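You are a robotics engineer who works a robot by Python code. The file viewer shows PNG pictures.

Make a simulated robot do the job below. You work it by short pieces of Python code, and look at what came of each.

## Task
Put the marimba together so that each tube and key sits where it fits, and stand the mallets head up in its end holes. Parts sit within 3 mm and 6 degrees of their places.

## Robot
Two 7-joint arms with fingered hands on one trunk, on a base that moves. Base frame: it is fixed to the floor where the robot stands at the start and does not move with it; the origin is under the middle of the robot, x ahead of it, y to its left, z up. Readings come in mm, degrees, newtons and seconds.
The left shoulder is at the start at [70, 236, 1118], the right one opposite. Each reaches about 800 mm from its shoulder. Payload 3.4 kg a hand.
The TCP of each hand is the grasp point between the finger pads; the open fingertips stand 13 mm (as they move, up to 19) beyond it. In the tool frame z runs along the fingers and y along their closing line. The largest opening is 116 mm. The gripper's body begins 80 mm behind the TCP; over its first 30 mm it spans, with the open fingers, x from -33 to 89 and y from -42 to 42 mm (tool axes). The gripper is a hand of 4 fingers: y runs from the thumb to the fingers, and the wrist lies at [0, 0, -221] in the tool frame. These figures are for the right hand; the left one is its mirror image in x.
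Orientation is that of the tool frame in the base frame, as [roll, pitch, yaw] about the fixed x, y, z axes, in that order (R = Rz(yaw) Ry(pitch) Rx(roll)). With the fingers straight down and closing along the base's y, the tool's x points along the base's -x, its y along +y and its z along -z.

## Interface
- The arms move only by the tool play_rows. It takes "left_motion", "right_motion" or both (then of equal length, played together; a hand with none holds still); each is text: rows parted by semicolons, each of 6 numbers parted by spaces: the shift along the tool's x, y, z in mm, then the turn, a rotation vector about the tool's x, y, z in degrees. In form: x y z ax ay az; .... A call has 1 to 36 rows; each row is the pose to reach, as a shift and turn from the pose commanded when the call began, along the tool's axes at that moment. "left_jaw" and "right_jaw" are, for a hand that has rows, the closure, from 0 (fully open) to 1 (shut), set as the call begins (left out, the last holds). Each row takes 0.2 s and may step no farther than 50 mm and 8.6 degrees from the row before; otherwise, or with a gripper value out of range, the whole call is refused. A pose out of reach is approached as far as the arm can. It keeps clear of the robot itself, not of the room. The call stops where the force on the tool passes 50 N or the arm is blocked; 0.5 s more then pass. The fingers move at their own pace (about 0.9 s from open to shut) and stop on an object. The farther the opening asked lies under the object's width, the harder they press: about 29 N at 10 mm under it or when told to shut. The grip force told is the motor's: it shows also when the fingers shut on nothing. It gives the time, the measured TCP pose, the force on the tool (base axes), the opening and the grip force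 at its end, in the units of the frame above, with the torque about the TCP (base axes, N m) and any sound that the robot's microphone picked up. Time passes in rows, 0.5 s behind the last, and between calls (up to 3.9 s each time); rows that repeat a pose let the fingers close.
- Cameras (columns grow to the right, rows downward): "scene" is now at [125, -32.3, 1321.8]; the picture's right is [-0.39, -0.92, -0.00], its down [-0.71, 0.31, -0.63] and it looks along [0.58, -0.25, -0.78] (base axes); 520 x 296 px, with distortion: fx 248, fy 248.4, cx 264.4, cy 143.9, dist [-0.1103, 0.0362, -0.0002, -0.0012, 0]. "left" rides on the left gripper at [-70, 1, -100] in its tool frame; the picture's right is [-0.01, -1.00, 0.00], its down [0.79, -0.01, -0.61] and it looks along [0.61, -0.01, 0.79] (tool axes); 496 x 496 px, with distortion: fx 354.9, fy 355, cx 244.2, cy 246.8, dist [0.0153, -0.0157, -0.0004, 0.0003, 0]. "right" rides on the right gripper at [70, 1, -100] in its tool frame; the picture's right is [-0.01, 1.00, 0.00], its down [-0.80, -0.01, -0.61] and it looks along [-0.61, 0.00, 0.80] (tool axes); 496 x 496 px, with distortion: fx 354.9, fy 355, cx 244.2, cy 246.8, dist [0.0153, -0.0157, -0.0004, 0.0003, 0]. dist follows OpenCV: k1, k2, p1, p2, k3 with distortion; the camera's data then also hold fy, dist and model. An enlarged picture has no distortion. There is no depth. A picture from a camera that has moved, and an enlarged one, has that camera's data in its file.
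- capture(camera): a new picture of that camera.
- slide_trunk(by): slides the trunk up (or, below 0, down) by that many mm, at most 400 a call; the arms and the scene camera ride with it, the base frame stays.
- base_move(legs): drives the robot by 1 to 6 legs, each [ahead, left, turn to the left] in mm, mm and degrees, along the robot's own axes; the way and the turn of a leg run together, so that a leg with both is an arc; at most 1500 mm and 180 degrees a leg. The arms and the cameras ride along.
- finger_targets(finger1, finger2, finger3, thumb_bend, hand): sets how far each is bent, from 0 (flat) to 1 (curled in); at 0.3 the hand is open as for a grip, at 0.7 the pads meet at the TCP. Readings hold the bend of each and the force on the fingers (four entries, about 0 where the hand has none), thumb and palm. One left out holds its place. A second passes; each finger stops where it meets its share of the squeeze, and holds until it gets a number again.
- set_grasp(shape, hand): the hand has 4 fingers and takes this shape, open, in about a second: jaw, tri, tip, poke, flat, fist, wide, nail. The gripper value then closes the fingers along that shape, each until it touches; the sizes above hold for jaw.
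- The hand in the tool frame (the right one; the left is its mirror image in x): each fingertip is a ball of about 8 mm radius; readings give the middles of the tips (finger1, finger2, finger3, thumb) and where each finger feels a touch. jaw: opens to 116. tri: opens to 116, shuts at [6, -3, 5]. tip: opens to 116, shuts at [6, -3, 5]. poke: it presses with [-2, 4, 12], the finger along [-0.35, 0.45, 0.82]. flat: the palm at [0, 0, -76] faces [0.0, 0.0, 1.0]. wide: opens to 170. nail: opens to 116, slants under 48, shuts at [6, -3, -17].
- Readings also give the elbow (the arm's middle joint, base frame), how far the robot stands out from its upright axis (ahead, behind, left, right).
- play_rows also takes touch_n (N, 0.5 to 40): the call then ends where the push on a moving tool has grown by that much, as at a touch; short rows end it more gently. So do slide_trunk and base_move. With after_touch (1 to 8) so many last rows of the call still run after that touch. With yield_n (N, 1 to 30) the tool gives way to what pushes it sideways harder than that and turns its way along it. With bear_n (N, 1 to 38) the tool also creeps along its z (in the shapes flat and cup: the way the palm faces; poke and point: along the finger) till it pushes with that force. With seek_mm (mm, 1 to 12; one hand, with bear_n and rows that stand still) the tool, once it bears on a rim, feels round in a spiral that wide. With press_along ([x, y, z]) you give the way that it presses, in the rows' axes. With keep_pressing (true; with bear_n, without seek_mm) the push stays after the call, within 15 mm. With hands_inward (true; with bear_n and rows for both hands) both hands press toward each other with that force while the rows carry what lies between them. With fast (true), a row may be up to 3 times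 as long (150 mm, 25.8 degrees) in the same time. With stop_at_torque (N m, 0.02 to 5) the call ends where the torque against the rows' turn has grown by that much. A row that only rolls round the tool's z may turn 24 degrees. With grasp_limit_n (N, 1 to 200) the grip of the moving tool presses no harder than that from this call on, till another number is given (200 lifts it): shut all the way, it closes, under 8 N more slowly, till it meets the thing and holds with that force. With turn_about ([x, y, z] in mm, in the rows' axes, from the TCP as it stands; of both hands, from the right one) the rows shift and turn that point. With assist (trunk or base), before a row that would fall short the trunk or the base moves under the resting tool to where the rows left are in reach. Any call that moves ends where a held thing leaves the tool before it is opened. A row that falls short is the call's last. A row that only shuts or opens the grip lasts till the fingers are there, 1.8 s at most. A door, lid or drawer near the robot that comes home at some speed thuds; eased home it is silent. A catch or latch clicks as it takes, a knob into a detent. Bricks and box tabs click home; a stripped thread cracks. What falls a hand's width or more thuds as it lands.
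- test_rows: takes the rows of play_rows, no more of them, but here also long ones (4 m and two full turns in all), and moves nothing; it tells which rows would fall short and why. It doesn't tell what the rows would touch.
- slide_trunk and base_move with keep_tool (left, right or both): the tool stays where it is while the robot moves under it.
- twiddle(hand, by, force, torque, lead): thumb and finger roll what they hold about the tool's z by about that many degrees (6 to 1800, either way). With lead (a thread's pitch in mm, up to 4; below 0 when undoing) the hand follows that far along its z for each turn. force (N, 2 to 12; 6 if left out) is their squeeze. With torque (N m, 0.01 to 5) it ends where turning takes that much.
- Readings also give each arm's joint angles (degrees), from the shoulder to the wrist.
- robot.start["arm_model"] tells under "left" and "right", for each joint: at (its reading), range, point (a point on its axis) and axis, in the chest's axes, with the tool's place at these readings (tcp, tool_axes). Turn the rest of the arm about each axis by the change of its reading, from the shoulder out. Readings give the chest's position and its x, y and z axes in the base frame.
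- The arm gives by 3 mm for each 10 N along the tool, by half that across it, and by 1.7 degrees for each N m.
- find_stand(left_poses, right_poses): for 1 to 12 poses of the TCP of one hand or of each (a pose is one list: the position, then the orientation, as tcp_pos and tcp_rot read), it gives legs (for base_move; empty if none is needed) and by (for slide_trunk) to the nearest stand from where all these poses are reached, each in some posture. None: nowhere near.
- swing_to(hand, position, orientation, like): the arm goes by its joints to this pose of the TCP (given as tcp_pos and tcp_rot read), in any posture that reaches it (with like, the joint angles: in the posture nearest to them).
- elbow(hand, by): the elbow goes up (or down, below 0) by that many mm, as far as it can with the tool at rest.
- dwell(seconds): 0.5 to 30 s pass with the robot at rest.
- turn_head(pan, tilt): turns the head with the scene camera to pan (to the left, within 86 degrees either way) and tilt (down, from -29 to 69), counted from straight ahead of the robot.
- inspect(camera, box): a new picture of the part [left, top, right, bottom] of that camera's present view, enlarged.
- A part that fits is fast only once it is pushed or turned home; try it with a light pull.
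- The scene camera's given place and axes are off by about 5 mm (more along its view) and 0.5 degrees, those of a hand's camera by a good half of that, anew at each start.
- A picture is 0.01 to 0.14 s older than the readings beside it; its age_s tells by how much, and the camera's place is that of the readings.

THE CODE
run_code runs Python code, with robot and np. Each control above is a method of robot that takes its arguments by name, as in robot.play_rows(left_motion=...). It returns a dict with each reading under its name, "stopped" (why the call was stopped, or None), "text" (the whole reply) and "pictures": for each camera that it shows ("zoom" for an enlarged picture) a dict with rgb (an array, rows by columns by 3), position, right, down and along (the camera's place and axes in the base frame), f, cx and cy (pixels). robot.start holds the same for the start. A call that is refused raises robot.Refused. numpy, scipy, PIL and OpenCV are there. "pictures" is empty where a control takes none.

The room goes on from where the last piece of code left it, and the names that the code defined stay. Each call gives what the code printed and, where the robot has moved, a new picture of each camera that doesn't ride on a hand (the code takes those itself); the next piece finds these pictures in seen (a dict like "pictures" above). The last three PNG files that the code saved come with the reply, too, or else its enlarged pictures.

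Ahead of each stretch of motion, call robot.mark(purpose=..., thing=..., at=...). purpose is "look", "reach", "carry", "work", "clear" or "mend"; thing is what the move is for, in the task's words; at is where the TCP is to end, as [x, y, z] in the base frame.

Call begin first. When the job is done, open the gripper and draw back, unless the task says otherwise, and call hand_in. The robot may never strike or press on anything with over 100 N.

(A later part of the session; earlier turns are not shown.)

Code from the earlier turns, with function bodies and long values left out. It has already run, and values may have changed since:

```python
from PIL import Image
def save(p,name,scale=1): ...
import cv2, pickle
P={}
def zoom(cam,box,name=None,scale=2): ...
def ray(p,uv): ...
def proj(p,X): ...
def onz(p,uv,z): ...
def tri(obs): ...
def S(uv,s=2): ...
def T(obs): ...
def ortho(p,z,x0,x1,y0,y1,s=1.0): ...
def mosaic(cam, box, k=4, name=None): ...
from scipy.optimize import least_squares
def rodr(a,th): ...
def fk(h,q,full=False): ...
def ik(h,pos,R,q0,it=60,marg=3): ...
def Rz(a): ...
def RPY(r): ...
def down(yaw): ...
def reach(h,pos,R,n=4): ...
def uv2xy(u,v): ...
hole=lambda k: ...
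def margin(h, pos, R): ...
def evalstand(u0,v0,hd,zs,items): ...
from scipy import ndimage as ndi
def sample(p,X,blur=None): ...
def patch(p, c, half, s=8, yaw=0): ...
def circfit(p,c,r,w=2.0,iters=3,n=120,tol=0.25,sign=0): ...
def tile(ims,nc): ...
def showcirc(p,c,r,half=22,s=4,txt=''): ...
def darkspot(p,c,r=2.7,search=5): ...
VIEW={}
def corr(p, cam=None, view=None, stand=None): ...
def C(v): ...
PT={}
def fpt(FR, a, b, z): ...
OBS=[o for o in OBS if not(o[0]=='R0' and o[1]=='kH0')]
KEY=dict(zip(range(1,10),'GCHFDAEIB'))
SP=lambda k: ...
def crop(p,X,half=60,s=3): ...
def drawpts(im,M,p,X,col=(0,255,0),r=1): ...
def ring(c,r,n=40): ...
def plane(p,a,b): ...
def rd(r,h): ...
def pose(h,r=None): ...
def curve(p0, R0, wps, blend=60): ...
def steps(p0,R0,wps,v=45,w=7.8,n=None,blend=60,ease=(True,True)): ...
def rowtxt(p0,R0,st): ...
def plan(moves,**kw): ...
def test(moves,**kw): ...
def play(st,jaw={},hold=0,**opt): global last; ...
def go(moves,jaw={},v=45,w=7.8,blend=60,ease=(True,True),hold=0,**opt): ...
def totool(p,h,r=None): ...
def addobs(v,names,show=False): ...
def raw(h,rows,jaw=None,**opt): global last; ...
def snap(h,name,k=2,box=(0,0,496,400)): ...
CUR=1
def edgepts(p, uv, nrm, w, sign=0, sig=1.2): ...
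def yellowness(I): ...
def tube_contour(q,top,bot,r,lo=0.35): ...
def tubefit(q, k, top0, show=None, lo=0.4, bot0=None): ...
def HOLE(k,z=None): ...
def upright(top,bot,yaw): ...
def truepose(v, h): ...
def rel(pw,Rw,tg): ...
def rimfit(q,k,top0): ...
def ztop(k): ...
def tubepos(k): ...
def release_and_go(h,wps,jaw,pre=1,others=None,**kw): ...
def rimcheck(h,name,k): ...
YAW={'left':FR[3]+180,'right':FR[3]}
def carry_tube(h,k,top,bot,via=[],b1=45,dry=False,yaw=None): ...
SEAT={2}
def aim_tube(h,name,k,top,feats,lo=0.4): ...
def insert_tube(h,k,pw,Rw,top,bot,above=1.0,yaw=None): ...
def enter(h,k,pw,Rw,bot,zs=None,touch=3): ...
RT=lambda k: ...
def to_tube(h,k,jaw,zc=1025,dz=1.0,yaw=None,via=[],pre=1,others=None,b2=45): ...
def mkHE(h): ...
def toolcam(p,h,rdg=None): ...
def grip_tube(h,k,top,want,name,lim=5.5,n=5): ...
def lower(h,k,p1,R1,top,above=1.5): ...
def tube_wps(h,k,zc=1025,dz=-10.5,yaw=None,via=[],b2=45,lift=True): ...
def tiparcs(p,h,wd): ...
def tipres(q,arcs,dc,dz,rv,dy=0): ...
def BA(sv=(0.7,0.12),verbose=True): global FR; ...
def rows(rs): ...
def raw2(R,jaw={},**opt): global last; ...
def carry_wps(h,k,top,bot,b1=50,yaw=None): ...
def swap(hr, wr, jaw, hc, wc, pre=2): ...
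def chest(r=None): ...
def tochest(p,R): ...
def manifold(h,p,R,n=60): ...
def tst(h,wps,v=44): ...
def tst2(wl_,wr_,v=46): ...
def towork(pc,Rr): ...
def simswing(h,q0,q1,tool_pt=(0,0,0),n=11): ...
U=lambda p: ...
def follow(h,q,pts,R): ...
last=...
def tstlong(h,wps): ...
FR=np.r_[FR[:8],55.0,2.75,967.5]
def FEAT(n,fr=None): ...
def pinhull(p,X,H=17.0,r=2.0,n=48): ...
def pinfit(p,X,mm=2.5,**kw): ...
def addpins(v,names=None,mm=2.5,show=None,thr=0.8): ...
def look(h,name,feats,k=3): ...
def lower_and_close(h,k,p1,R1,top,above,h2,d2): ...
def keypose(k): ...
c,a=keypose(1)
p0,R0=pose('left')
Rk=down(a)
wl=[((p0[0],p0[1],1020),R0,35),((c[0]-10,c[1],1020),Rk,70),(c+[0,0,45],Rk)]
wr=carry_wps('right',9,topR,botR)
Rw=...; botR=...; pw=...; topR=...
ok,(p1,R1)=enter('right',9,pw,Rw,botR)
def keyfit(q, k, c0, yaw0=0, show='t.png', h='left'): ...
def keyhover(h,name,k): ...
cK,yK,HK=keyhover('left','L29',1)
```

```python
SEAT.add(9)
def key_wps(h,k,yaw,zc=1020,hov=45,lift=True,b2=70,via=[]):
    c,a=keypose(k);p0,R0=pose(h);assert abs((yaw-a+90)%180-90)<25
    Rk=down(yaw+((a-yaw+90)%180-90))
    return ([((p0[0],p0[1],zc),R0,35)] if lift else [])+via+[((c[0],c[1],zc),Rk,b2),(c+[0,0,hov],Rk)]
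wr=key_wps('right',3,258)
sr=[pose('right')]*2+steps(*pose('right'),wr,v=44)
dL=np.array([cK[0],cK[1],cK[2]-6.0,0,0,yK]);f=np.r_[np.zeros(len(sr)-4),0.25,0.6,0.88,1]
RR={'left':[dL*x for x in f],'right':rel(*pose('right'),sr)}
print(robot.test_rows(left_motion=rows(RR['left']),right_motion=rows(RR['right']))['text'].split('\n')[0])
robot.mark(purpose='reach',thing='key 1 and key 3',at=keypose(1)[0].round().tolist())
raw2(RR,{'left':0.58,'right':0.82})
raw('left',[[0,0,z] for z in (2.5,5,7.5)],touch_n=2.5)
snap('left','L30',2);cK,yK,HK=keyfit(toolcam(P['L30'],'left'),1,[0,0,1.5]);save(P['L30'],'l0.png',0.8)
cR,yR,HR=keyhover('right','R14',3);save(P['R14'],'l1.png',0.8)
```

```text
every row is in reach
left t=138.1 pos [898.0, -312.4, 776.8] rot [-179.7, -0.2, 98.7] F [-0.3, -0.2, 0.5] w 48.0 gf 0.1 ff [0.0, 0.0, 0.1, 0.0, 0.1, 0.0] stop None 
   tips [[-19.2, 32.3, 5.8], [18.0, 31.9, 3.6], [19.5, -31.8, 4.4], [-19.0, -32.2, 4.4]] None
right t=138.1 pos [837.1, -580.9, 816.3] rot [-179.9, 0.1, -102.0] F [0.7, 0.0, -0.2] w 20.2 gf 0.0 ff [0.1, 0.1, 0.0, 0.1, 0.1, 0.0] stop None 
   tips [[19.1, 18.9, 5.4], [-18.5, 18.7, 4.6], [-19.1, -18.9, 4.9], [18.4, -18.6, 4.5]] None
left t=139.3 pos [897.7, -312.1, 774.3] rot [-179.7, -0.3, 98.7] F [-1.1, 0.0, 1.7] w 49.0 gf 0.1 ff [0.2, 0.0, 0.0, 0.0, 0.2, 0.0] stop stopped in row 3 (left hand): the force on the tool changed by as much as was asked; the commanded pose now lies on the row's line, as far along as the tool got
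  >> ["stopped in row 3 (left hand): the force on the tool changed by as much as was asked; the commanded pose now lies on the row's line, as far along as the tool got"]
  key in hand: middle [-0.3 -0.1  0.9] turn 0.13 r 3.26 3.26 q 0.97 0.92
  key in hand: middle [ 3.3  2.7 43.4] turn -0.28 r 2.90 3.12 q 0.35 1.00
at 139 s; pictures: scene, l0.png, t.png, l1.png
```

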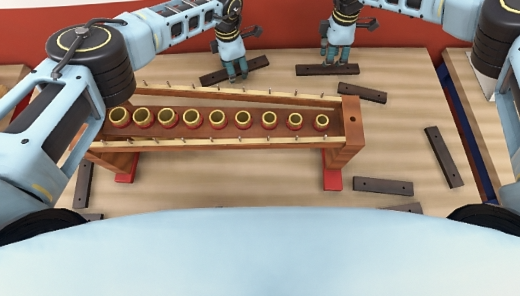

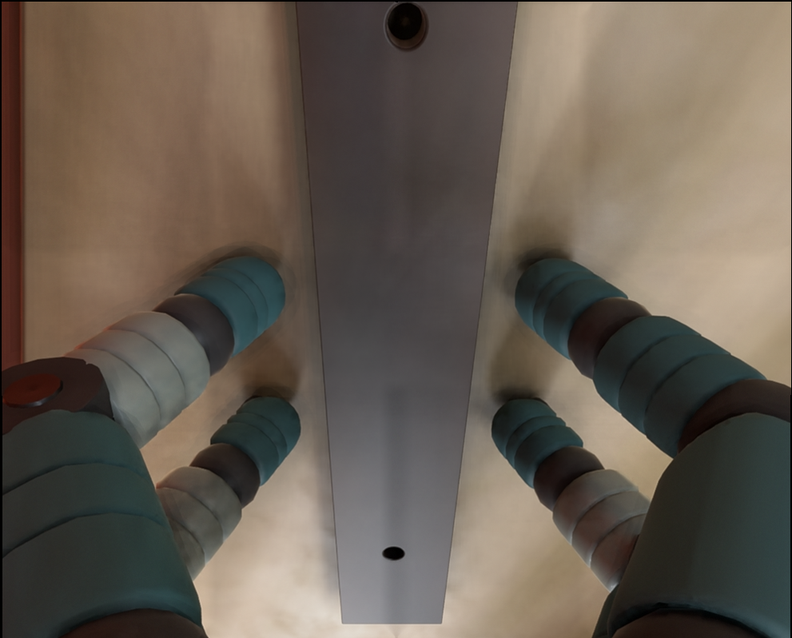

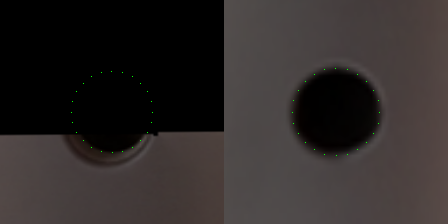

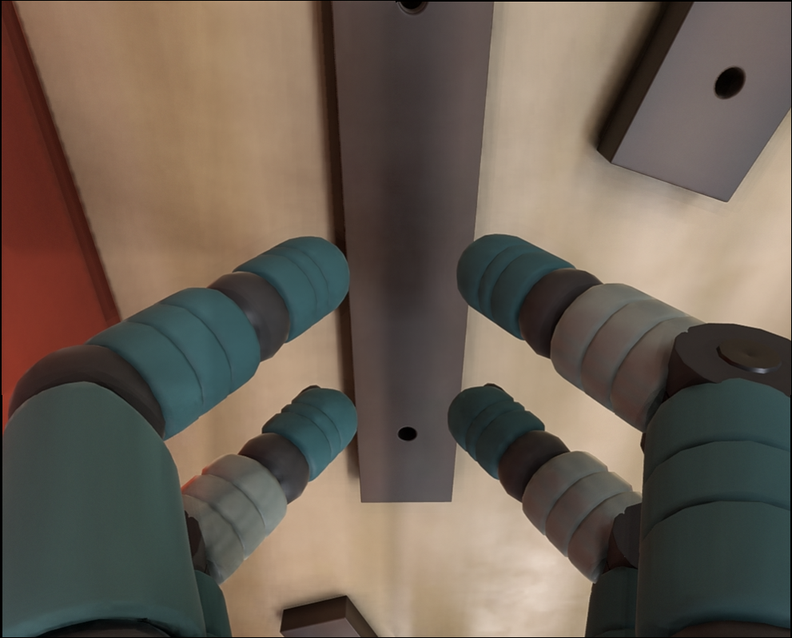

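```python
raw2({'left':[[0,0,-0.6]]*4},{'left':1},grasp_limit_n=12)
KW=33.7;KT=11.0
def KL(k): return 210-10*(k-1)
def KS(k): return 2*(FR[8]+FR[9]*(5-k))
def keymodel(k):
    X=[];T_=[];G=[]
    for sg in (1,-1):
        for x in np.linspace(-KL(k)/2+3,KL(k)/2-3,50): X.append((x,sg*KW/2,0));T_.append((1,0,0));G.append(0)
        for y in np.linspace(-KW/2+3,KW/2-3,10): X.append((sg*KL(k)/2,y,0));T_.append((0,1,0));G.append(1)
        for t in np.linspace(0,2*np.pi,28,endpoint=False): X.append((sg*KS(k)/2+3.2*np.cos(t),3.2*np.sin(t),0));T_.append((-np.sin(t),np.cos(t),0));G.append(2)
    return np.array(X),np.array(T_,float),np.array(G)
def keyfit2(q,k,x0,show='t.png',tilt=0.6,ws=(3.5,1.5,0.8,0.5)):
    # pose of the key's top face: x, y, z, and turns about x, y, z
    X,T_,G=keymodel(k);x=np.array(x0,float);H,W=q['rgb'].shape[:2]
    tf=lambda x,X: X@RPY(x[3:]).T+x[:3]
    for it,wm in enumerate(ws):
        Xw=tf(x,X);uv=proj(q,Xw);t=proj(q,tf(x,X+0.2*T_))-uv;t/=np.linalg.norm(t,axis=1)[:,None];n=np.stack([t[:,1],-t[:,0]],1)
        dep=(Xw-q['position'])@q['along'];ok=(uv[:,0]>5)&(uv[:,0]<W-6)&(uv[:,1]>6)&(uv[:,1]<H-6)&(dep>20)
        if it==0: ok&=G!=2
        w=wm*q['f']/np.median(dep[ok]);s,I=edgepts(q,uv,n,w)
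        g=np.linalg.norm(ndi.gaussian_filter1d(I,4,axis=1,order=1,mode='nearest'),axis=2)*4
        j=g.argmax(1);ii=np.arange(len(j));Ie=np.stack([I[ii,np.clip(j+d,0,len(s)-1)] for d in (-10,10)],1)
        teal=((Ie[...,1]+Ie[...,2]-2*Ie[...,0])/(Ie.sum(-1)+20)).max(1)>0.1
        ok&=(g.max(1)>2.0)&(j>1)&(j<len(s)-2)&~teal&(I.sum(2).min(1)>0)
        E=uv+n*s[j][:,None];sc=q['f']/710
        f=lambda x: np.r_[((proj(q,tf(x,X[ok]))-E[ok])*n[ok]).sum(1)/sc,(x[3:5]-np.array(x0[3:5]))/tilt*0.7]
        so=least_squares(f,x,loss='cauchy',f_scale=[3,1.5,0.7,0.6][min(it,3)]);x=so.x
    inl=abs(so.fun[:-2])<1
    with np.printoptions(precision=2): print('  key in hand',x,'inliers side/end/holes',[int((inl&(G[ok]==a)).sum()) for a in range(3)],'of',int(ok.sum()))
    if show:
        im=q['rgb'].copy()
        for e,a in zip(E[ok],inl): cv2.circle(im,tuple(int(round(v)) for v in e),max(1,int(sc*1.5)),(0,255,0) if a else (255,0,0),-1)
        Image.fromarray(im).resize((800,int(800*H/W))).save(show)
    return x
xL=keyfit2(toolcam(P['L30'],'left'),1,[0,0,1,0,0,0],None)
snap('left','L31',2);xL=keyfit2(toolcam(P['L31'],'left'),1,[0,0,1,0,0,0],'l0.png')
xR=keyfit2(toolcam(P['R14'],'right'),3,[2,2,44,0,0,0],'l1.png')
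```

```text
left t=141.2 pos [897.6, -311.8, 774.5] rot [-179.8, -0.3, 98.7] F [0.3, -0.2, 0.2] w 30.0 gf 11.8 ff [11.2, 10.9, 10.3, 0.1, 10.9, 0.1] stop None 
   tips [[-18.8, 22.9, 3.8], [19.1, 22.6, 5.3], [18.7, -21.9, 3.3], [-19.2, -21.6, 3.7]] [[-18.9, 17.9, 5.0], [18.5, 16.4, 5.3], [18.7, -17.1, 4.0], [-19.8, -17.3, 3.4]]
  key in hand [-1.99  0.02 -0.64  0.06 -0.26  0.07] inliers side/end/holes [80, 0, 36] of 136
  key in hand [-56.38   0.43  -0.51  -0.02  -0.93  -0.3 ] inliers side/end/holes [37, 0, 3] of 48
  key in hand [ 3.44  2.88 43.38  0.14  0.09 -0.1 ] inliers side/end/holes [63, 10, 32] of 111
at 141 s; pictures: scene, l0.png, l1.png
```

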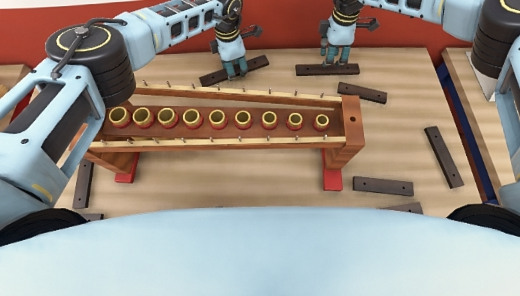

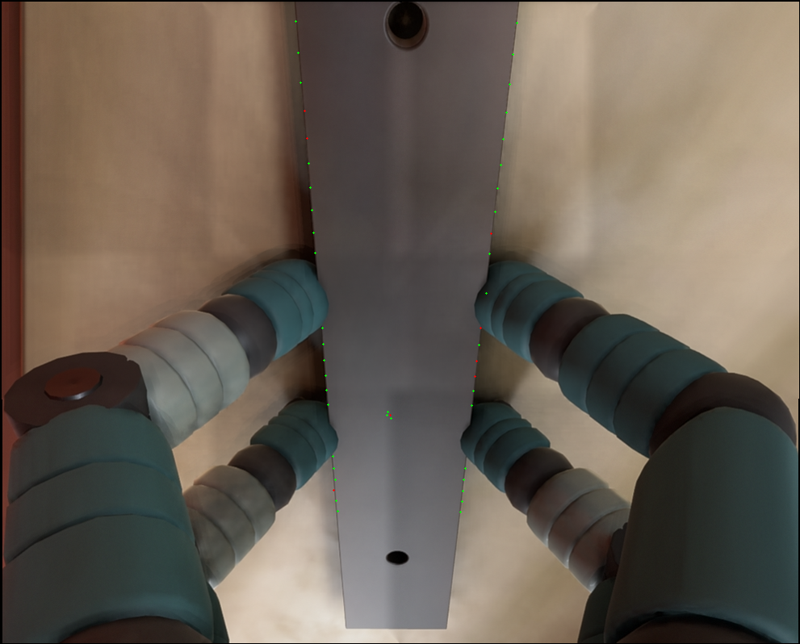

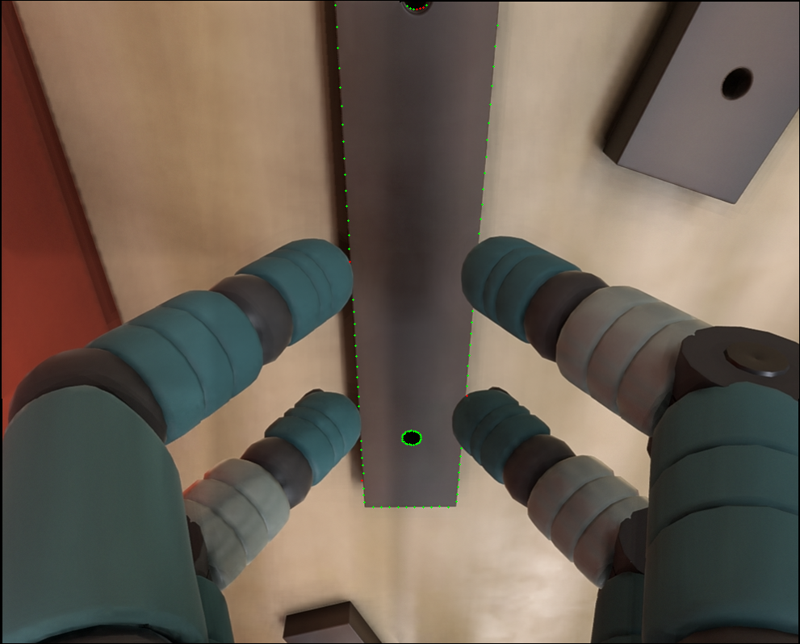

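```python
KW=34.1
def keyfit2(q,k,x0,show='t.png',tilt=0.6,ws=(3.0,1.5,0.8,0.5)):
    X,T_,G=keymodel(k);x=np.array(x0,float);H,W=q['rgb'].shape[:2]
    tf=lambda x,X: X@RPY(x[3:]).T+x[:3]
    # anchor on the hole that lies away from the camera
    far=tf(x,np.array([[-np.sign(q['position'][0])*KS(k)/2,0,0]]))[0]
    c,r,ql=darkspot(q,far,3.2,5)
    if ql>0.75: x[:2]+=(c-far)[:2]*[1,0.5]
    x1=x.copy()
    for it,wm in enumerate(ws):
        Xw=tf(x,X);uv=proj(q,Xw);t=proj(q,tf(x,X+0.2*T_))-uv;t/=np.linalg.norm(t,axis=1)[:,None];n=np.stack([t[:,1],-t[:,0]],1)
        dep=(Xw-q['position'])@q['along'];ok=(uv[:,0]>5)&(uv[:,0]<W-6)&(uv[:,1]>6)&(uv[:,1]<H-6)&(dep>20)
        if it==0: ok&=(G==0)|(X[:,0]*q['position'][0]<0)
        w=wm*q['f']/np.median(dep[ok]);s,I=edgepts(q,uv,n,w)
        g=np.linalg.norm(ndi.gaussian_filter1d(I,4,axis=1,order=1,mode='nearest'),axis=2)*4
        j=g.argmax(1);ii=np.arange(len(j));Ie=np.stack([I[ii,np.clip(j+d,0,len(s)-1)] for d in (-10,10)],1)
        teal=((Ie[...,1]+Ie[...,2]-2*Ie[...,0])/(Ie.sum(-1)+20)).max(1)>0.15
        ok&=(g.max(1)>1.5)&(j>1)&(j<len(s)-2)&~teal&(I.sum(2).min(1)>0)
        E=uv+n*s[j][:,None];sc=q['f']/710
        f=lambda x: np.r_[((proj(q,tf(x,X[ok]))-E[ok])*n[ok]).sum(1)/sc,(x[3:5]-np.array(x0[3:5]))/tilt*0.7,(x[0]-x1[0])*0.2]
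        so=least_squares(f,x,loss='cauchy',f_scale=[3,1.5,0.7,0.6][min(it,3)]);x=so.x
    inl=abs(so.fun[:-3])<1;cam=X[ok][:,0]*q['position'][0]>0
    with np.printoptions(precision=2): print('  key in hand',x,'inliers side/end/hole near cam/other',[int((inl&m).sum()) for m in (G[ok]==0,G[ok]==1,(G[ok]==2)&cam,(G[ok]==2)&~cam)],'of',int(ok.sum()))
    if show:
        im=q['rgb'].copy()
        for e,a in zip(E[ok],inl): cv2.circle(im,tuple(int(round(v)) for v in e),max(1,int(sc*1.5)),(0,255,0) if a else (255,0,0),-1)
        Image.fromarray(im).resize((800,int(800*H/W))).save(show)
    return x
xL=keyfit2(toolcam(P['L30'],'left'),1,[0,0,1,0,0,0],None)
xL=keyfit2(toolcam(P['L31'],'left'),1,[0,0,1,0,0,0],'l0.png')
xR=keyfit2(toolcam(P['R14'],'right'),3,[2,2,44,0,0,0],None)
RAIL=lambda: FR[10]-17
def key_target(h,k,x,zbot):
    # tool pose that holds the key level over its pins, its underside at zbot
    Rt=down(YAW[h])@RPY(x[3:]).T
    return HOLE(k,zbot+KT)-Rt@x[:3],Rt
def keycarry_wps(h,k,x,zc=1015,b1=60,b2=35,via=[],hov=7):
    p0,R0=pose(h);tgt,Rt=key_target(h,k,x,FR[10]+hov)
    return [((p0[0],p0[1],zc),R0,b1)]+via+[((tgt[0],tgt[1],zc),Rt,b2),(tgt,Rt)]
def keyclear(h,k,wps):
    # least height of the key's underside while any part of it is over the frame
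    pp,RR=curve(*pose(h),wps);lo=1e9;pts=np.array([(a*KL(k)/2,b*17,12) for a in np.linspace(-1,1,9) for b in (-1,1)]);um=0
    for p,R in list(zip(pp,RR.as_matrix()))[::4]:
        Wp=p+pts@R.T;L=(Wp-np.r_[FR[:2],0])@Rz(FR[3]);um=max(um,max(U(w) for w in Wp))
        m=(abs(L[:,1])<276+15)&(abs(L[:,0])<70+15+L[:,1]*0.055)
        if m.any(): lo=min(lo,Wp[m,2].min())
    return round(lo,1),round(um)
wl=keycarry_wps('left',1,xL);print(keyclear('left',1,wl),test({'left':wl}))
```

```text
key in hand [-0.29 -0.05  0.6  -0.49 -0.35  0.08] inliers side/end/hole near cam/other [78, 10, 15, 28] of 145
  key in hand [-0.4   0.17  1.16 -0.2  -0.05 -0.12] inliers side/end/hole near cam/other [59, 5, 18, 28] of 132
  key in hand [ 2.36  2.95 44.95  0.43 -0.22 -0.06] inliers side/end/hole near cam/other [69, 10, 9, 27] of 119
(np.float64(975.1), 996) ('every row is in reach\nleft fingertips at the last pose, as now bent (base frame): [[740.0, -40.0, 982.0], [704.0, -29.0, 981.0], [691.0, -72.0, 982.0], [727.0, -83.0, 982.0]]', 17)
at 141 s; pictures: scene, l0.png
```

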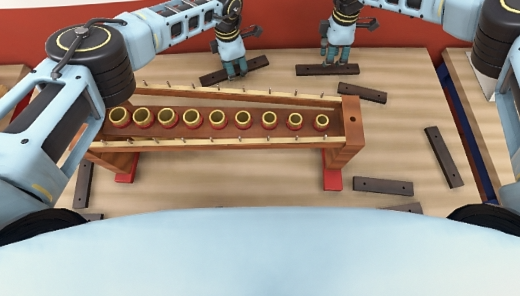

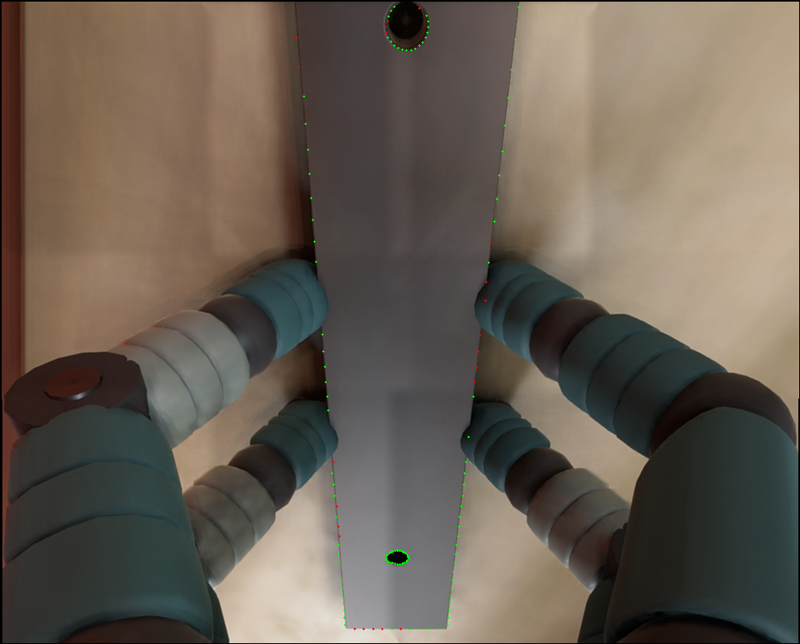

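```python
def sink_rows(x,n,z=2.0):
    d=np.array([x[0],x[1],x[2]-z,0,0,x[5]]);m=min(n,5)
    f=np.r_[np.zeros(n-m),[0.2,0.5,0.78,0.94,1][-m:]]
    return [d*a for a in f]
sl=steps(*pose('left'),wl,v=42)
robot.mark(purpose='carry',thing='key 1',at=HOLE(1,961).round().tolist())
raw2({'left':rel(*pose('left'),sl),'right':sink_rows(xR,len(sl))},{'right':0.58})
def PIN(k,z): return np.array([np.r_[FEAT(a+str(k))[:2],z] for a in 'pq'])
def aim_key(h,name,k,x,feats=[],show='l1.png'):
    snap(h,name,3,(0,0,496,420))
    if feats: addobs(name,feats)
    addpins(name,[a+str(j) for a in 'pq' for j in range(1,10) if j!=k and j not in KEYED],mm=3);BA(verbose=False)
    pw,Rw,q=truepose(name,h);x=keyfit2(q,k,np.r_[x[:3],0,0,x[5]],show)
    Rk=Rw@RPY(x[3:]);ck=pw+Rw@x[:3];sg=np.sign(q['position'][0])
    Hb=np.array([ck+Rk@[a*sg*KS(k)/2,0,KT] for a in (1,-1)])
    print('  holes underside - pin tips',*(Hb-PIN(k,FR[10])),'view fix',VIEW.get(name))
    return pw,Rw,x
KEYED=set()
pw,Rw,xL=aim_key('left','L32',1,xL,['eL'])
snap('right','R15',2,(0,0,496,420));xR=keyfit2(toolcam(P['R15'],'right'),3,[0,0,2,0,0,0],'l0.png')
```

```text
left t=145.8 pos [715.4, -56.8, 984.5] rot [-179.4, 0.2, 163.1] F [0.3, -0.6, -1.2] w 30.0 gf 12.0 ff [10.3, 10.3, 10.1, 0.1, 10.5, 0.0] stop None 
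   tips [[-18.8, 22.9, 3.8], [19.0, 21.8, 4.6], [18.7, -21.9, 3.3], [-19.2, -21.6, 3.7]] [[-19.1, 17.7, 4.3], [18.9, 16.6, 5.3], [19.0, -16.8, 3.6], [-19.0, -16.3, 3.4]]
right t=145.8 pos [833.3, -580.7, 773.1] rot [-179.9, 0.0, -102.0] F [-0.7, -0.3, -0.7] w 48.7 gf 0.0 ff [0.0, 0.0, 0.1, 0.1, 0.0, 0.1] stop None 
   tips [[18.9, 31.4, 4.0], [-19.3, 32.5, 5.4], [-18.9, -31.8, 5.6], [18.8, -32.3, 4.7]] None
L32 eL d [-1.  -0.7  0. ] r 5.78 q 0.67 skip
L32 p2[1.4 0.7]
  key in hand [-0.43  0.31  1.05 -0.09 -0.32 -0.18] inliers side/end/hole near cam/other [69, 10, 18, 28] of 135
  holes underside - pin tips [-0.5  0.9  4.6] [-0.4  1.2  3.4] view fix [ 0.7  0.9 -0.4  0.1 -0.   0. ]
  key in hand [-0.24 -0.65  1.76  0.15 -0.25 -0.09] inliers side/end/hole near cam/other [83, 10, 20, 24] of 150
at 146 s; pictures: scene, l1.png, l0.png
```

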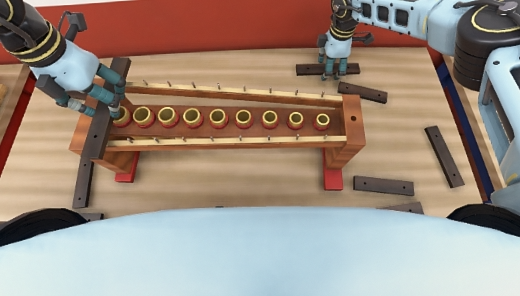

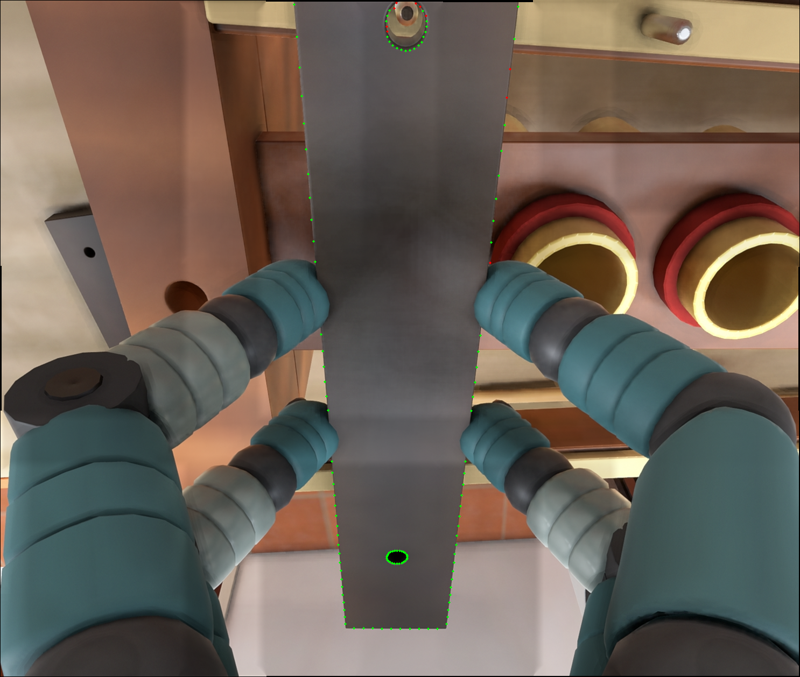

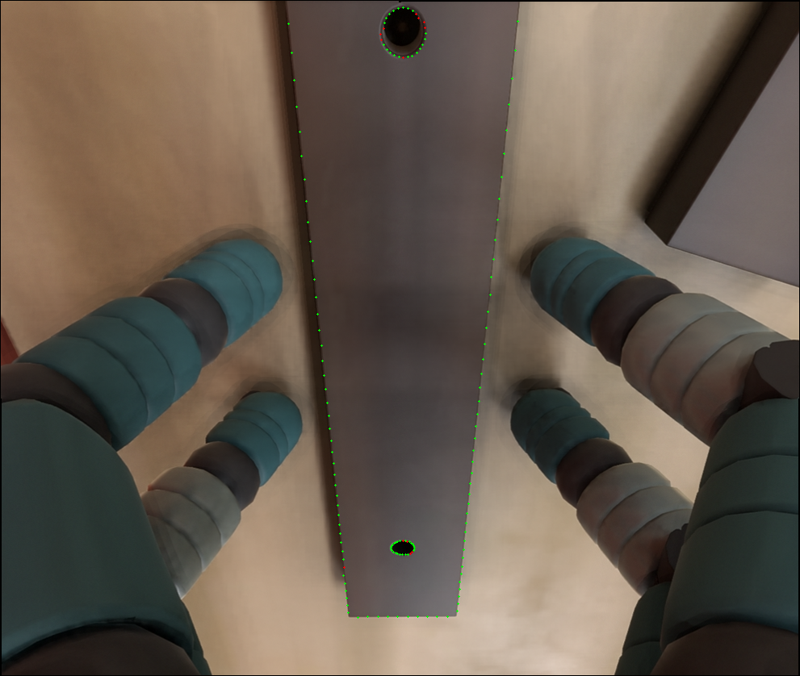

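```python
def addrims(v,ks,thr=0.75):
    p=C(v);out=[]
    for k in ks:
        n=f's{k}';X=PT.get(n,HOLE(k)+[0,0,22.5]);uv=proj(p,X)
        if not(0<uv[0]<p['rgb'].shape[1] and 0<uv[1]<p['rgb'].shape[0]): continue
        c,r,q=circfit(p,X,RT(k)-3,w=2.0,sign=1,tol=0.3)
        if q>thr and abs(r-RT(k)+3)<0.5:
            PT.setdefault(n,c);OBS[:]=[o for o in OBS if (o[0],o[1])!=(v,n)];OBS.append((v,n,proj(p,c),1.5));out.append(f'{n}{(c-X)[:2]}')
    print(v,*out)
def scene_view(name,X,half=(75,45),k=5):
    b=robot.capture(camera='scene')['pictures']['scene'];uv=proj(b,X)
    box=[max(0,uv[0]-half[0]),max(0,uv[1]-half[1]),min(519,uv[0]+half[0]),min(295,uv[1]+half[1])]
    s=mosaic('scene',box,k,name);s['stand']=CUR;return s
def cross_key(h,vh,vs,k,x,show='t.png'):
    pw,Rw,q=truepose(vh,h);Rk=Rw@RPY(x[3:]);ck=pw+Rw@x[:3];sg=np.sign(q['position'][0])
    scene_view(vs,HOLE(k,965)+(HOLE(5,965)-HOLE(k,965))*0.15)
    addpins(vs,[a+str(j) for a in 'pq' for j in range(1,10) if j!=k and j not in KEYED],mm=2)
    free=[j for j in range(1,10) if j!=k and j not in KEYED];addrims(vs,free);addrims(vh,free,0.6)
    BA(verbose=False)
    pw,Rw,q=truepose(vh,h);Rk=Rw@RPY(x[3:]);ck=pw+Rw@x[:3];ims=[];nm=[]
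    for a,n in ((1,'m0'),(-1,'m1')):
        X=ck+Rk@[a*sg*KS(k)/2,0,0];c,r,ql=darkspot(C(vs),X,3.2,3);print('  scene sees',n,c-X,'r %.2f q %.2f'%(r,ql));ims.append(showcirc(C(vs),c,r,half=12,s=10))
        if ql>0.7 and abs(r-3.2)<0.4: PT[n]=X;OBS.extend([(vh,n,proj(C(vh),X),1.5),(vs,n,proj(C(vs),c),1.0)]);nm.append(n)
    BA(verbose=False)
    OBS[:]=[o for o in OBS if o[1] not in ('m0','m1')]
    pw,Rw,q=truepose(vh,h);Rk=Rw@RPY(x[3:]);ck=pw+Rw@x[:3]
    Hb=np.array([ck+Rk@[a*sg*KS(k)/2,0,KT] for a in (1,-1)])
    print('  holes underside - pin tips',*(Hb-PIN(k,FR[10])),'view fix',VIEW.get(vh),'triangulated',[PT[n]-PIN(k,FR[10]+KT)[int(n[1])] for n in nm])
    if show:
        p=C(vs);im,M=crop(p,HOLE(k,965),190,2);drawpts(im,M,p,PIN(k,FR[10]),r=2);Image.fromarray(im).save(show)
    return pw,Rw
pw,Rw=cross_key('left','L32','S4',1,xL)
im,M=crop(C('L32'),PIN(1,FR[10])[0],60,6);drawpts(im,M,C('L32'),PIN(1,FR[10])[:1],r=3);Image.fromarray(im).save('t2.png')
```

```text
S4 p2[0. 0.] p3[0.1 0.1] p4[0. 0.] q2[0. 0.] q3[0.1 0.1] q4[0. 0.]
S4 s2[-0.8  0.5] s3[-0.1 -0.1] s4[-0.9 -0.1]
L32 s2[0.6 0.7] s3[0.9 0.7]
  scene sees m0 [ 2.4 -3.2  0. ] r 3.09 q 0.55
  scene sees m1 [0.9 0.6 0. ] r 3.08 q 1.00
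  holes underside - pin tips [-0.5  0.9  4.7] [-0.4  1.2  3.5] view fix [ 0.7  0.9 -0.4  0.1 -0.   0. ] triangulated [array([-0.1,  1.2,  3.8])]
at 146 s; pictures: t.png, t2.png
```

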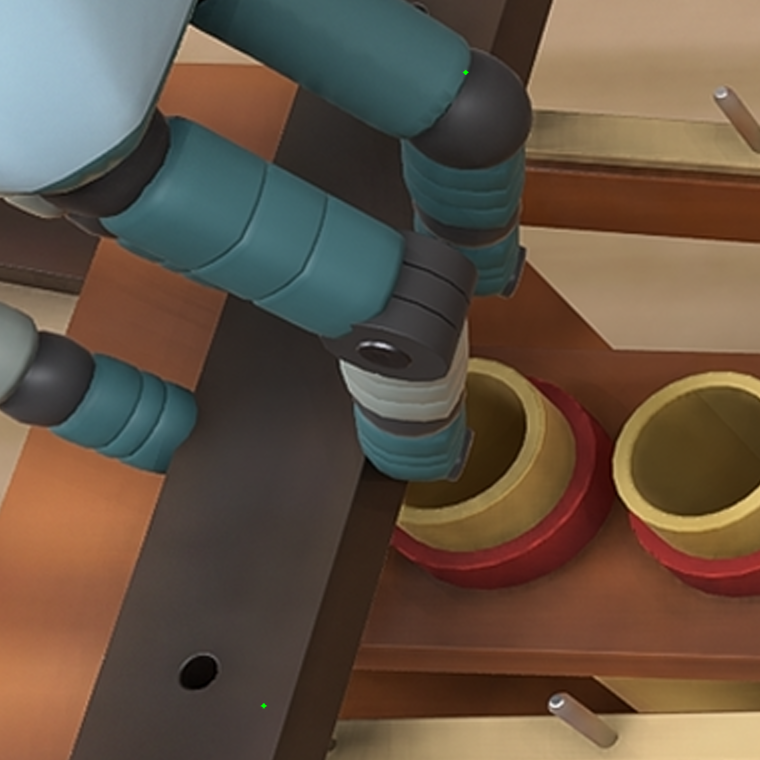

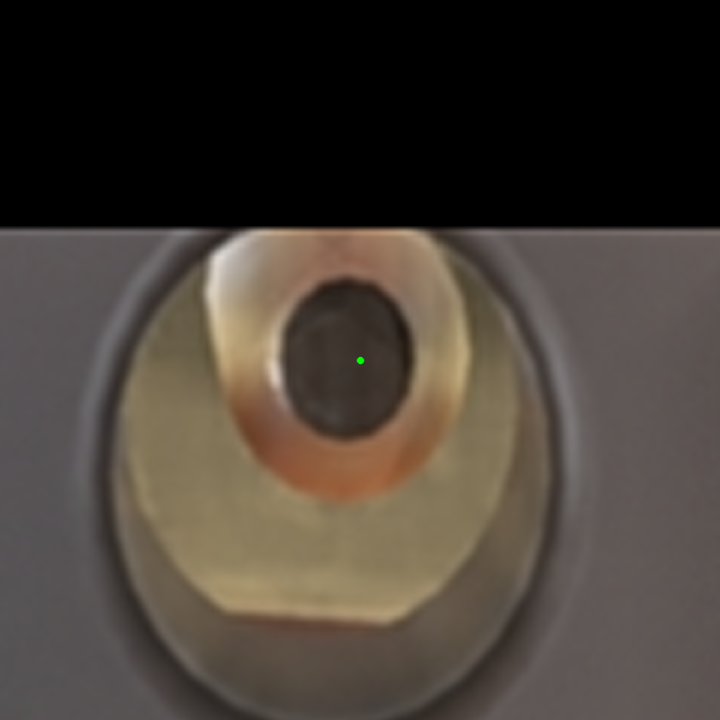

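```python
def key_down(h,k,pw,Rw,x,zend,also=None,touch=4,turn=True):
    Rk=Rw@RPY(x[3:]);yaw=np.degrees(np.arctan2(Rk[1,0],Rk[0,0]));dy=(YAW[h]-yaw+180)%360-180
    Rt=Rz(dy if turn and abs(dy)>0.15 else 0)@Rw;off=Rt@x[:3]+Rt@RPY(x[3:])@[0,0,KT]
    z0=(pw+Rw@x[:3])[2]-KT;tip=FR[10]
    zs=[z for z in (tip+4,tip+2) if z<z0-1]
    if len(zs)<2: zs=[z0-0.5]+zs
    zs+=list(np.linspace(tip-0.5,zend,max(2,int(np.ceil((tip-0.5-zend)/4.5))+1)))
    rs=rel(pw,Rw,[(HOLE(k,z)-off,Rt) for z in zs]);print('  dyaw %.2f'%dy,'first row',rs[0])
    R={h:rs};jw={}
    if also: R[also[0]]=[also[1]]*len(rs);jw={also[0]:1}
    return raw2(R,jw,touch_n=touch,grasp_limit_n=12)
YAW={'left':FR[3]+180,'right':FR[3]}
key_down('left',1,pw,Rw,xL,RAIL()-1.5,also=('right',np.array([xR[0],xR[1],0.2])))
snap('left','L33',2,(0,0,496,420));keyfit2(toolcam(P['L33'],'left'),1,np.r_[xL[:3],0,0,0],'l1.png')
snap('right','R16',2,(0,0,496,420));xR=keyfit2(toolcam(P['R16'],'right'),3,[0,0,2,0,0,0],'l0.png')
```

```text
dyaw 0.13 first row [-0.7 -0.9  0.5  0.   0.   0. ]
left t=147.7 pos [717.5, -56.6, 963.4] rot [-179.5, 0.2, 163.1] F [-0.4, 1.1, 0.8] w 30.0 gf 12.2 ff [10.4, 11.1, 10.6, 0.0, 10.6, 0.0] stop None 
   tips [[-18.8, 22.9, 3.8], [19.0, 21.8, 4.6], [18.7, -21.9, 3.3], [-19.2, -21.6, 3.7]] [[-19.2, 16.7, 4.2], [19.4, 16.4, 5.3], [18.2, -17.4, 4.4], [-18.9, -16.7, 3.8]]
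right t=147.7 pos [833.3, -580.7, 773.1] rot [-179.8, 0.0, -102.0] F [0.3, 0.0, -0.3] w 29.9 gf 12.1 ff [11.5, 10.6, 10.5, 0.0, 11.8, 0.0] stop None 
   tips [[18.8, 21.7, 4.7], [-18.8, 21.6, 4.9], [-19.0, -22.9, 3.7], [19.1, -22.3, 3.4]] [[18.7, 16.5, 5.6], [-19.2, 16.5, 4.6], [-18.5, -16.8, 4.0], [19.0, -16.9, 4.1]]
  key in hand [-0.39  0.34  0.91 -0.17  0.15 -0.14] inliers side/end/hole near cam/other [68, 10, 17, 25] of 132
  key in hand [-0.4   0.2   1.11  2.01 -0.15  0.36] inliers side/end/hole near cam/other [69, 5, 21, 28] of 141
at 148 s; pictures: scene, l1.png, l0.png
```

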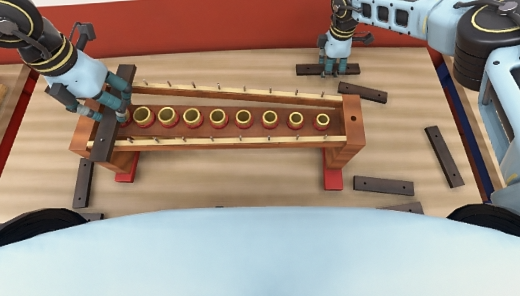

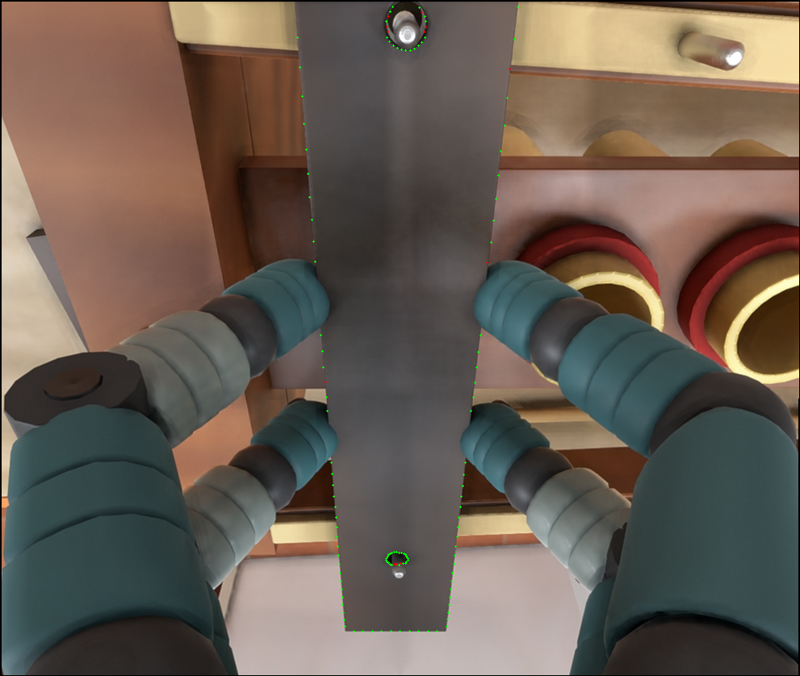

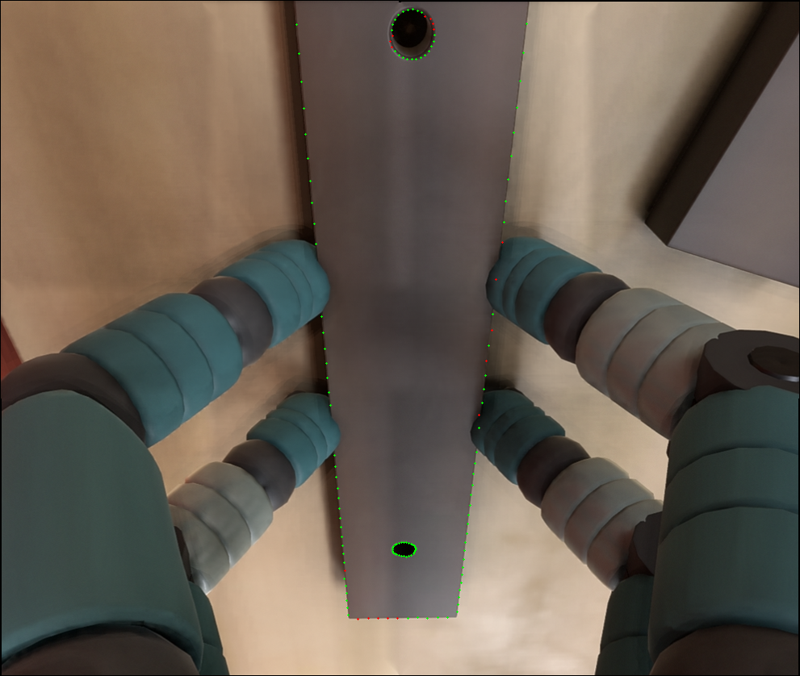

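```python
KEYED.add(1)
def tstl(h,wps):
    p0,R0=pose(h);s=[];R=R0
    for w in wps:
        R=R if w[1] is None else w[1];s.append((np.array(w[0],float),R))
    return robot.test_rows(**{h+'_motion':rowtxt(p0,R0,s)})['text'].split('\n')[0][:330]
for h,k,ys in (('left',2,(244,)),('left',9,(171,)),('left',6,(78,258)),('right',8,(240,60)),('right',5,(-3,)),('right',7,(248,68)),('right',4,(262,82))):
    for y in ys:
        c,a=keypose(k);w=key_wps(h,k,y,hov=1)
        back=[((c[0],c[1],1015),None),(HOLE(k,1015),down(YAW[h])),(HOLE(k,963),None)]
        print(h,k,y,tstl(h,w+(back if h=='right' or k==2 else back)))
print(last['trunk travel left (down, up)'],last['chest position'])
```

```text
left 2 244 left hand would fall short: row 3 (row 3: the arm is stretched; short by 13.0 mm and 0.0 degrees; another posture of the arm reaches the last pose; with assist the robot looks for a place from which the rows are in reach)
left 9 171 left hand would fall short: row 5 (row 5: joint 4 at its end (1 is at the shoulder); short by 465.0 mm and 6.0 degrees; another posture of the arm reaches the last pose; with assist the robot looks for a place from which the rows are in reach)
left 6 78 left hand would fall short: row 2, 3, 4, 5, 6 (row 2: joint 6, 7 at its end (1 is at the shoulder); short by 18.0 mm and 5.0 degrees; another posture of the arm reaches the last pose; with assist the robot looks for a place from which the rows are in reach)
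left 6 258 left hand would fall short: row 3, 4, 5, 6 (row 3: joint 2 at its end (1 is at the shoulder); short by 198.0 mm and 0.0 degrees; another posture of the arm reaches the last pose; with assist the robot looks for a place from which the rows are in reach)
right 8 240 every row is in reach
right 8 60 every row is in reach
right 5 -3 every row is in reach
right 7 248 right hand would fall short: row 2, 3, 4, 5 (row 2: joint 4 at its end (1 is at the shoulder); short by 57.0 mm and 1.0 degrees; another posture of the arm reaches the last pose; with assist the robot looks for a place from which the rows are in reach)
right 7 68 right hand would fall short: row 2, 3, 4, 5 (row 2: joint 4 at its end (1 is at the shoulder); short by 57.0 mm and 26.0 degrees; another posture of the arm reaches the last pose; with assist the robot looks for a place from which the rows are in reach)
right 4 262 right hand would fall short: row 2, 3, 4, 5 (row 2: joint 4 at its end (1 is at the shoulder); short by 130.0 mm and 1.0 degrees; another posture of the arm reaches the last pose; with assist the robot looks for a place from which the rows are in reach)
right 4 82 right hand would fall short: row 2, 3, 4, 5 (row 2: joint 3, 7 at its end (1 is at the shoulder); short by 142.0 mm and 58.0 degrees; another posture of the arm reaches the last pose; with assist the robot looks for a place from which the rows are in reach)
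[-682.0, 258.0] [312.5, -256.2, 1173.6]
at 148 s; pictures: scene
```

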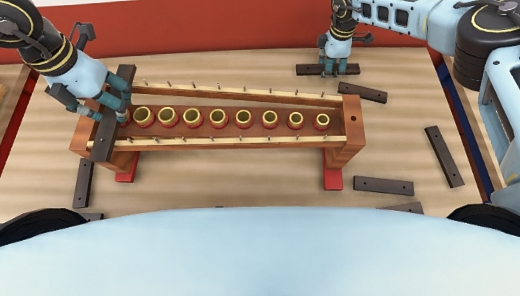

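```python
xR=keyfit2(toolcam(P['R16'],'right'),3,[-0.4,0.2,1.1,0,0,0.3],None,tilt=0.15)
wl=key_wps('left',2,244,hov=105);wr=keycarry_wps('right',3,np.r_[xR[:3],0,xR[4:]]);print(keyclear('right',3,wr))
robot.mark(purpose='carry',thing='key 3',at=HOLE(3,963).round().tolist())
def aim_key(h,name,k,x,feats=[],show='l1.png'):
    snap(h,name,3,(0,0,496,420))
    if feats: addobs(name,feats)
    free=[j for j in range(1,10) if j!=k and j not in KEYED]
    addpins(name,[a+str(j) for a in 'pq' for j in free],mm=3);addrims(name,[j for j in free if f's{j}' in PT],0.6);BA(verbose=False)
    pw,Rw,q=truepose(name,h);x=keyfit2(q,k,np.r_[x[:3],0,0,x[5]],show,tilt=0.25)
    pw,Rw=cross_key(h,name,name+'s',k,x)
    p=C(name);X=PIN(k,FR[10])[:1];im,M=crop(p,X[0],70,4);drawpts(im,M,p,X,r=3);Image.fromarray(im).save('t2.png')
    return pw,Rw,x
if swap('left',wl,0.6,'right',wr):
    print(last['left_joint angles'],last['right_joint angles'])
    pw,Rw,xR=aim_key('right','R17',3,xR)
```

```text
key in hand [-0.4   0.21  1.14  2.06 -0.17  0.37] inliers side/end/hole near cam/other [70, 5, 23, 28] of 142
(np.float64(975.0), 955)
n 20 least distance 432 every row is in reach
left t=153.1 n=20 pos [954.4 168.8 878.3] rot [179.9, -0.1, -116.0] err [-0.4 -0.8  0.8] 0.2deg F [0.6, 0.3, -0.4] w 47.2 gf 0.0 stop None
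right t=153.1 n=20 pos [ 690.  -152.9  989.8] rot [-180.0, 0.0, -16.6] err [1.2 0.1 2.6] 0.4deg F [0.8, -0.1, -0.3] w 29.9 gf 11.5 stop None
  >> ["left joints allow a turn about the tool's z of: [140.0, -200.0]", "right joints allow a turn about the tool's z of: [50.0, -170.0]"]
[78.6, 56.1, -86.6, 38.6, -89.3, 81.2, -29.7] [105.9, -21.0, -98.7, 70.1, -71.1, 81.7, 1.0]
R17 p4[0.2 1.2]
R17
  key in hand [-0.19 -0.1   1.26  0.09 -0.19  0.33] inliers side/end/hole near cam/other [70, 10, 14, 25] of 137
R17s p4[-0.   0.1] p5[0.  0.1] q2[-0.1  0. ] q4[-0. -0.] q5[0.  0.1] q6[0.1 0.1]
R17s s5[-1.  -0.4]
R17 s5[1.  0.5]
  scene sees m0 [3.8 3.7 0. ] r 2.91 q 0.55
  scene sees m1 [0.8 0.6 0. ] r 3.13 q 1.00
  holes underside - pin tips [0.8 0.  7.4] [1.  0.6 7.9] view fix [ 0.8  0.3  0.3  0.  -0.  -0. ] triangulated [array([1.3, 0.5, 8.1])]
at 153 s; pictures: scene, l1.png, t.png, t2.png
```

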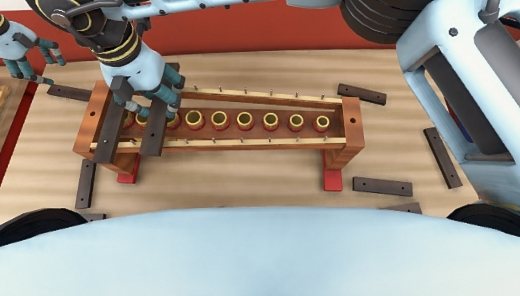

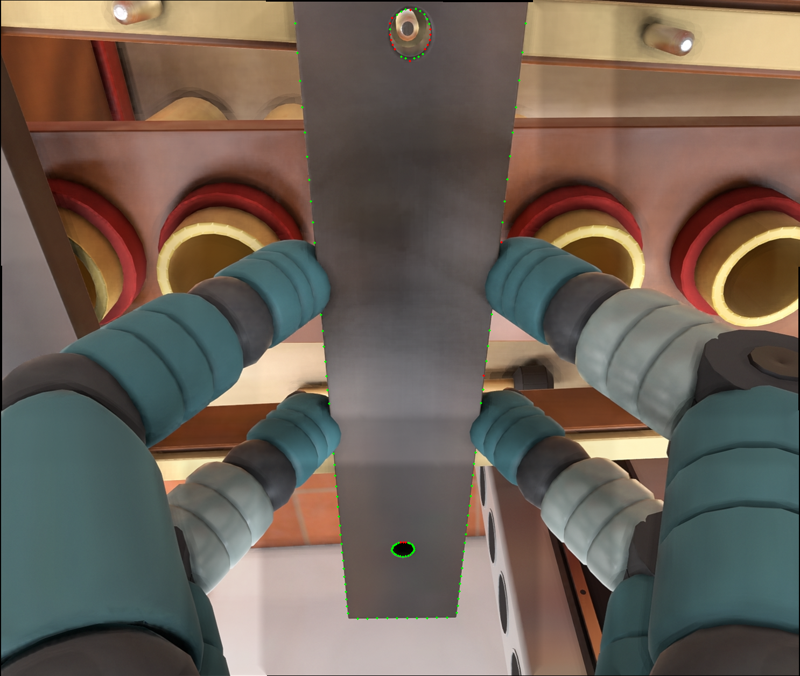

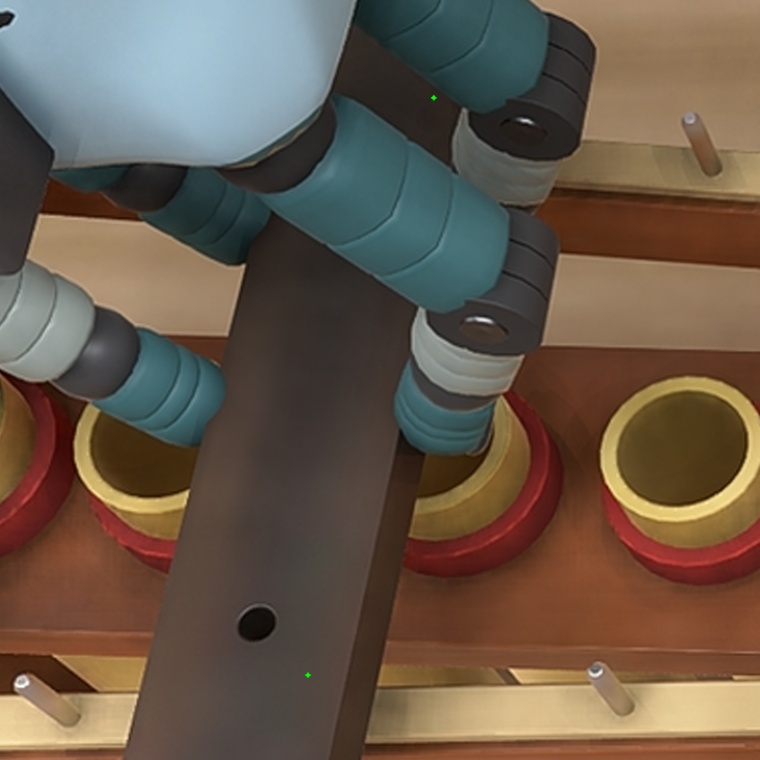

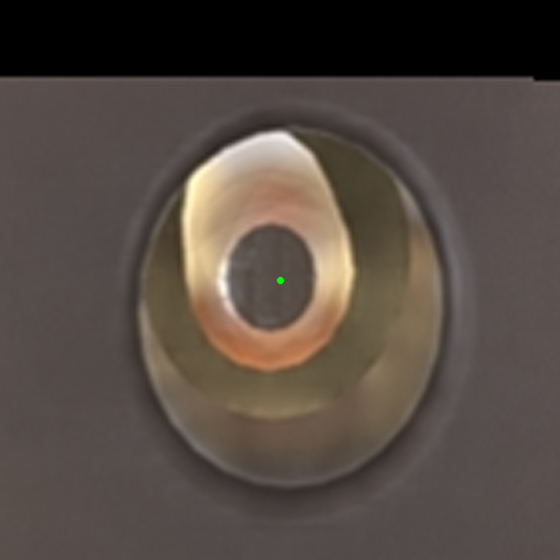

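```python
key_down('right',3,pw,Rw,xR,RAIL()-1.5)
snap('right','R18',2,(0,0,496,420));keyfit2(toolcam(P['R18'],'right'),3,np.r_[xR[:3],0,0,0],'l1.png')
```

```text
dyaw 0.28 first row [-0.8  0.6  3.6 -0.  -0.  -0.3]
right t=155.0 pos [688.5, -153.3, 965.0] rot [180.0, 0.1, -16.0] F [-1.1, -0.7, -0.2] w 29.9 gf 11.7 ff [11.3, 10.5, 10.3, 0.0, 11.5, 0.0] stop None 
   tips [[18.8, 21.7, 4.7], [-18.8, 21.6, 4.9], [-18.6, -22.5, 3.8], [19.1, -22.3, 3.4]] [[19.0, 16.0, 4.8], [-19.0, 17.2, 3.9], [-18.5, -16.9, 4.0], [18.6, -17.1, 4.2]]
  key in hand [-0.35 -0.14  1.16  0.28 -0.05  0.33] inliers side/end/hole near cam/other [70, 10, 16, 20] of 137
at 155 s; pictures: scene, l1.png
```

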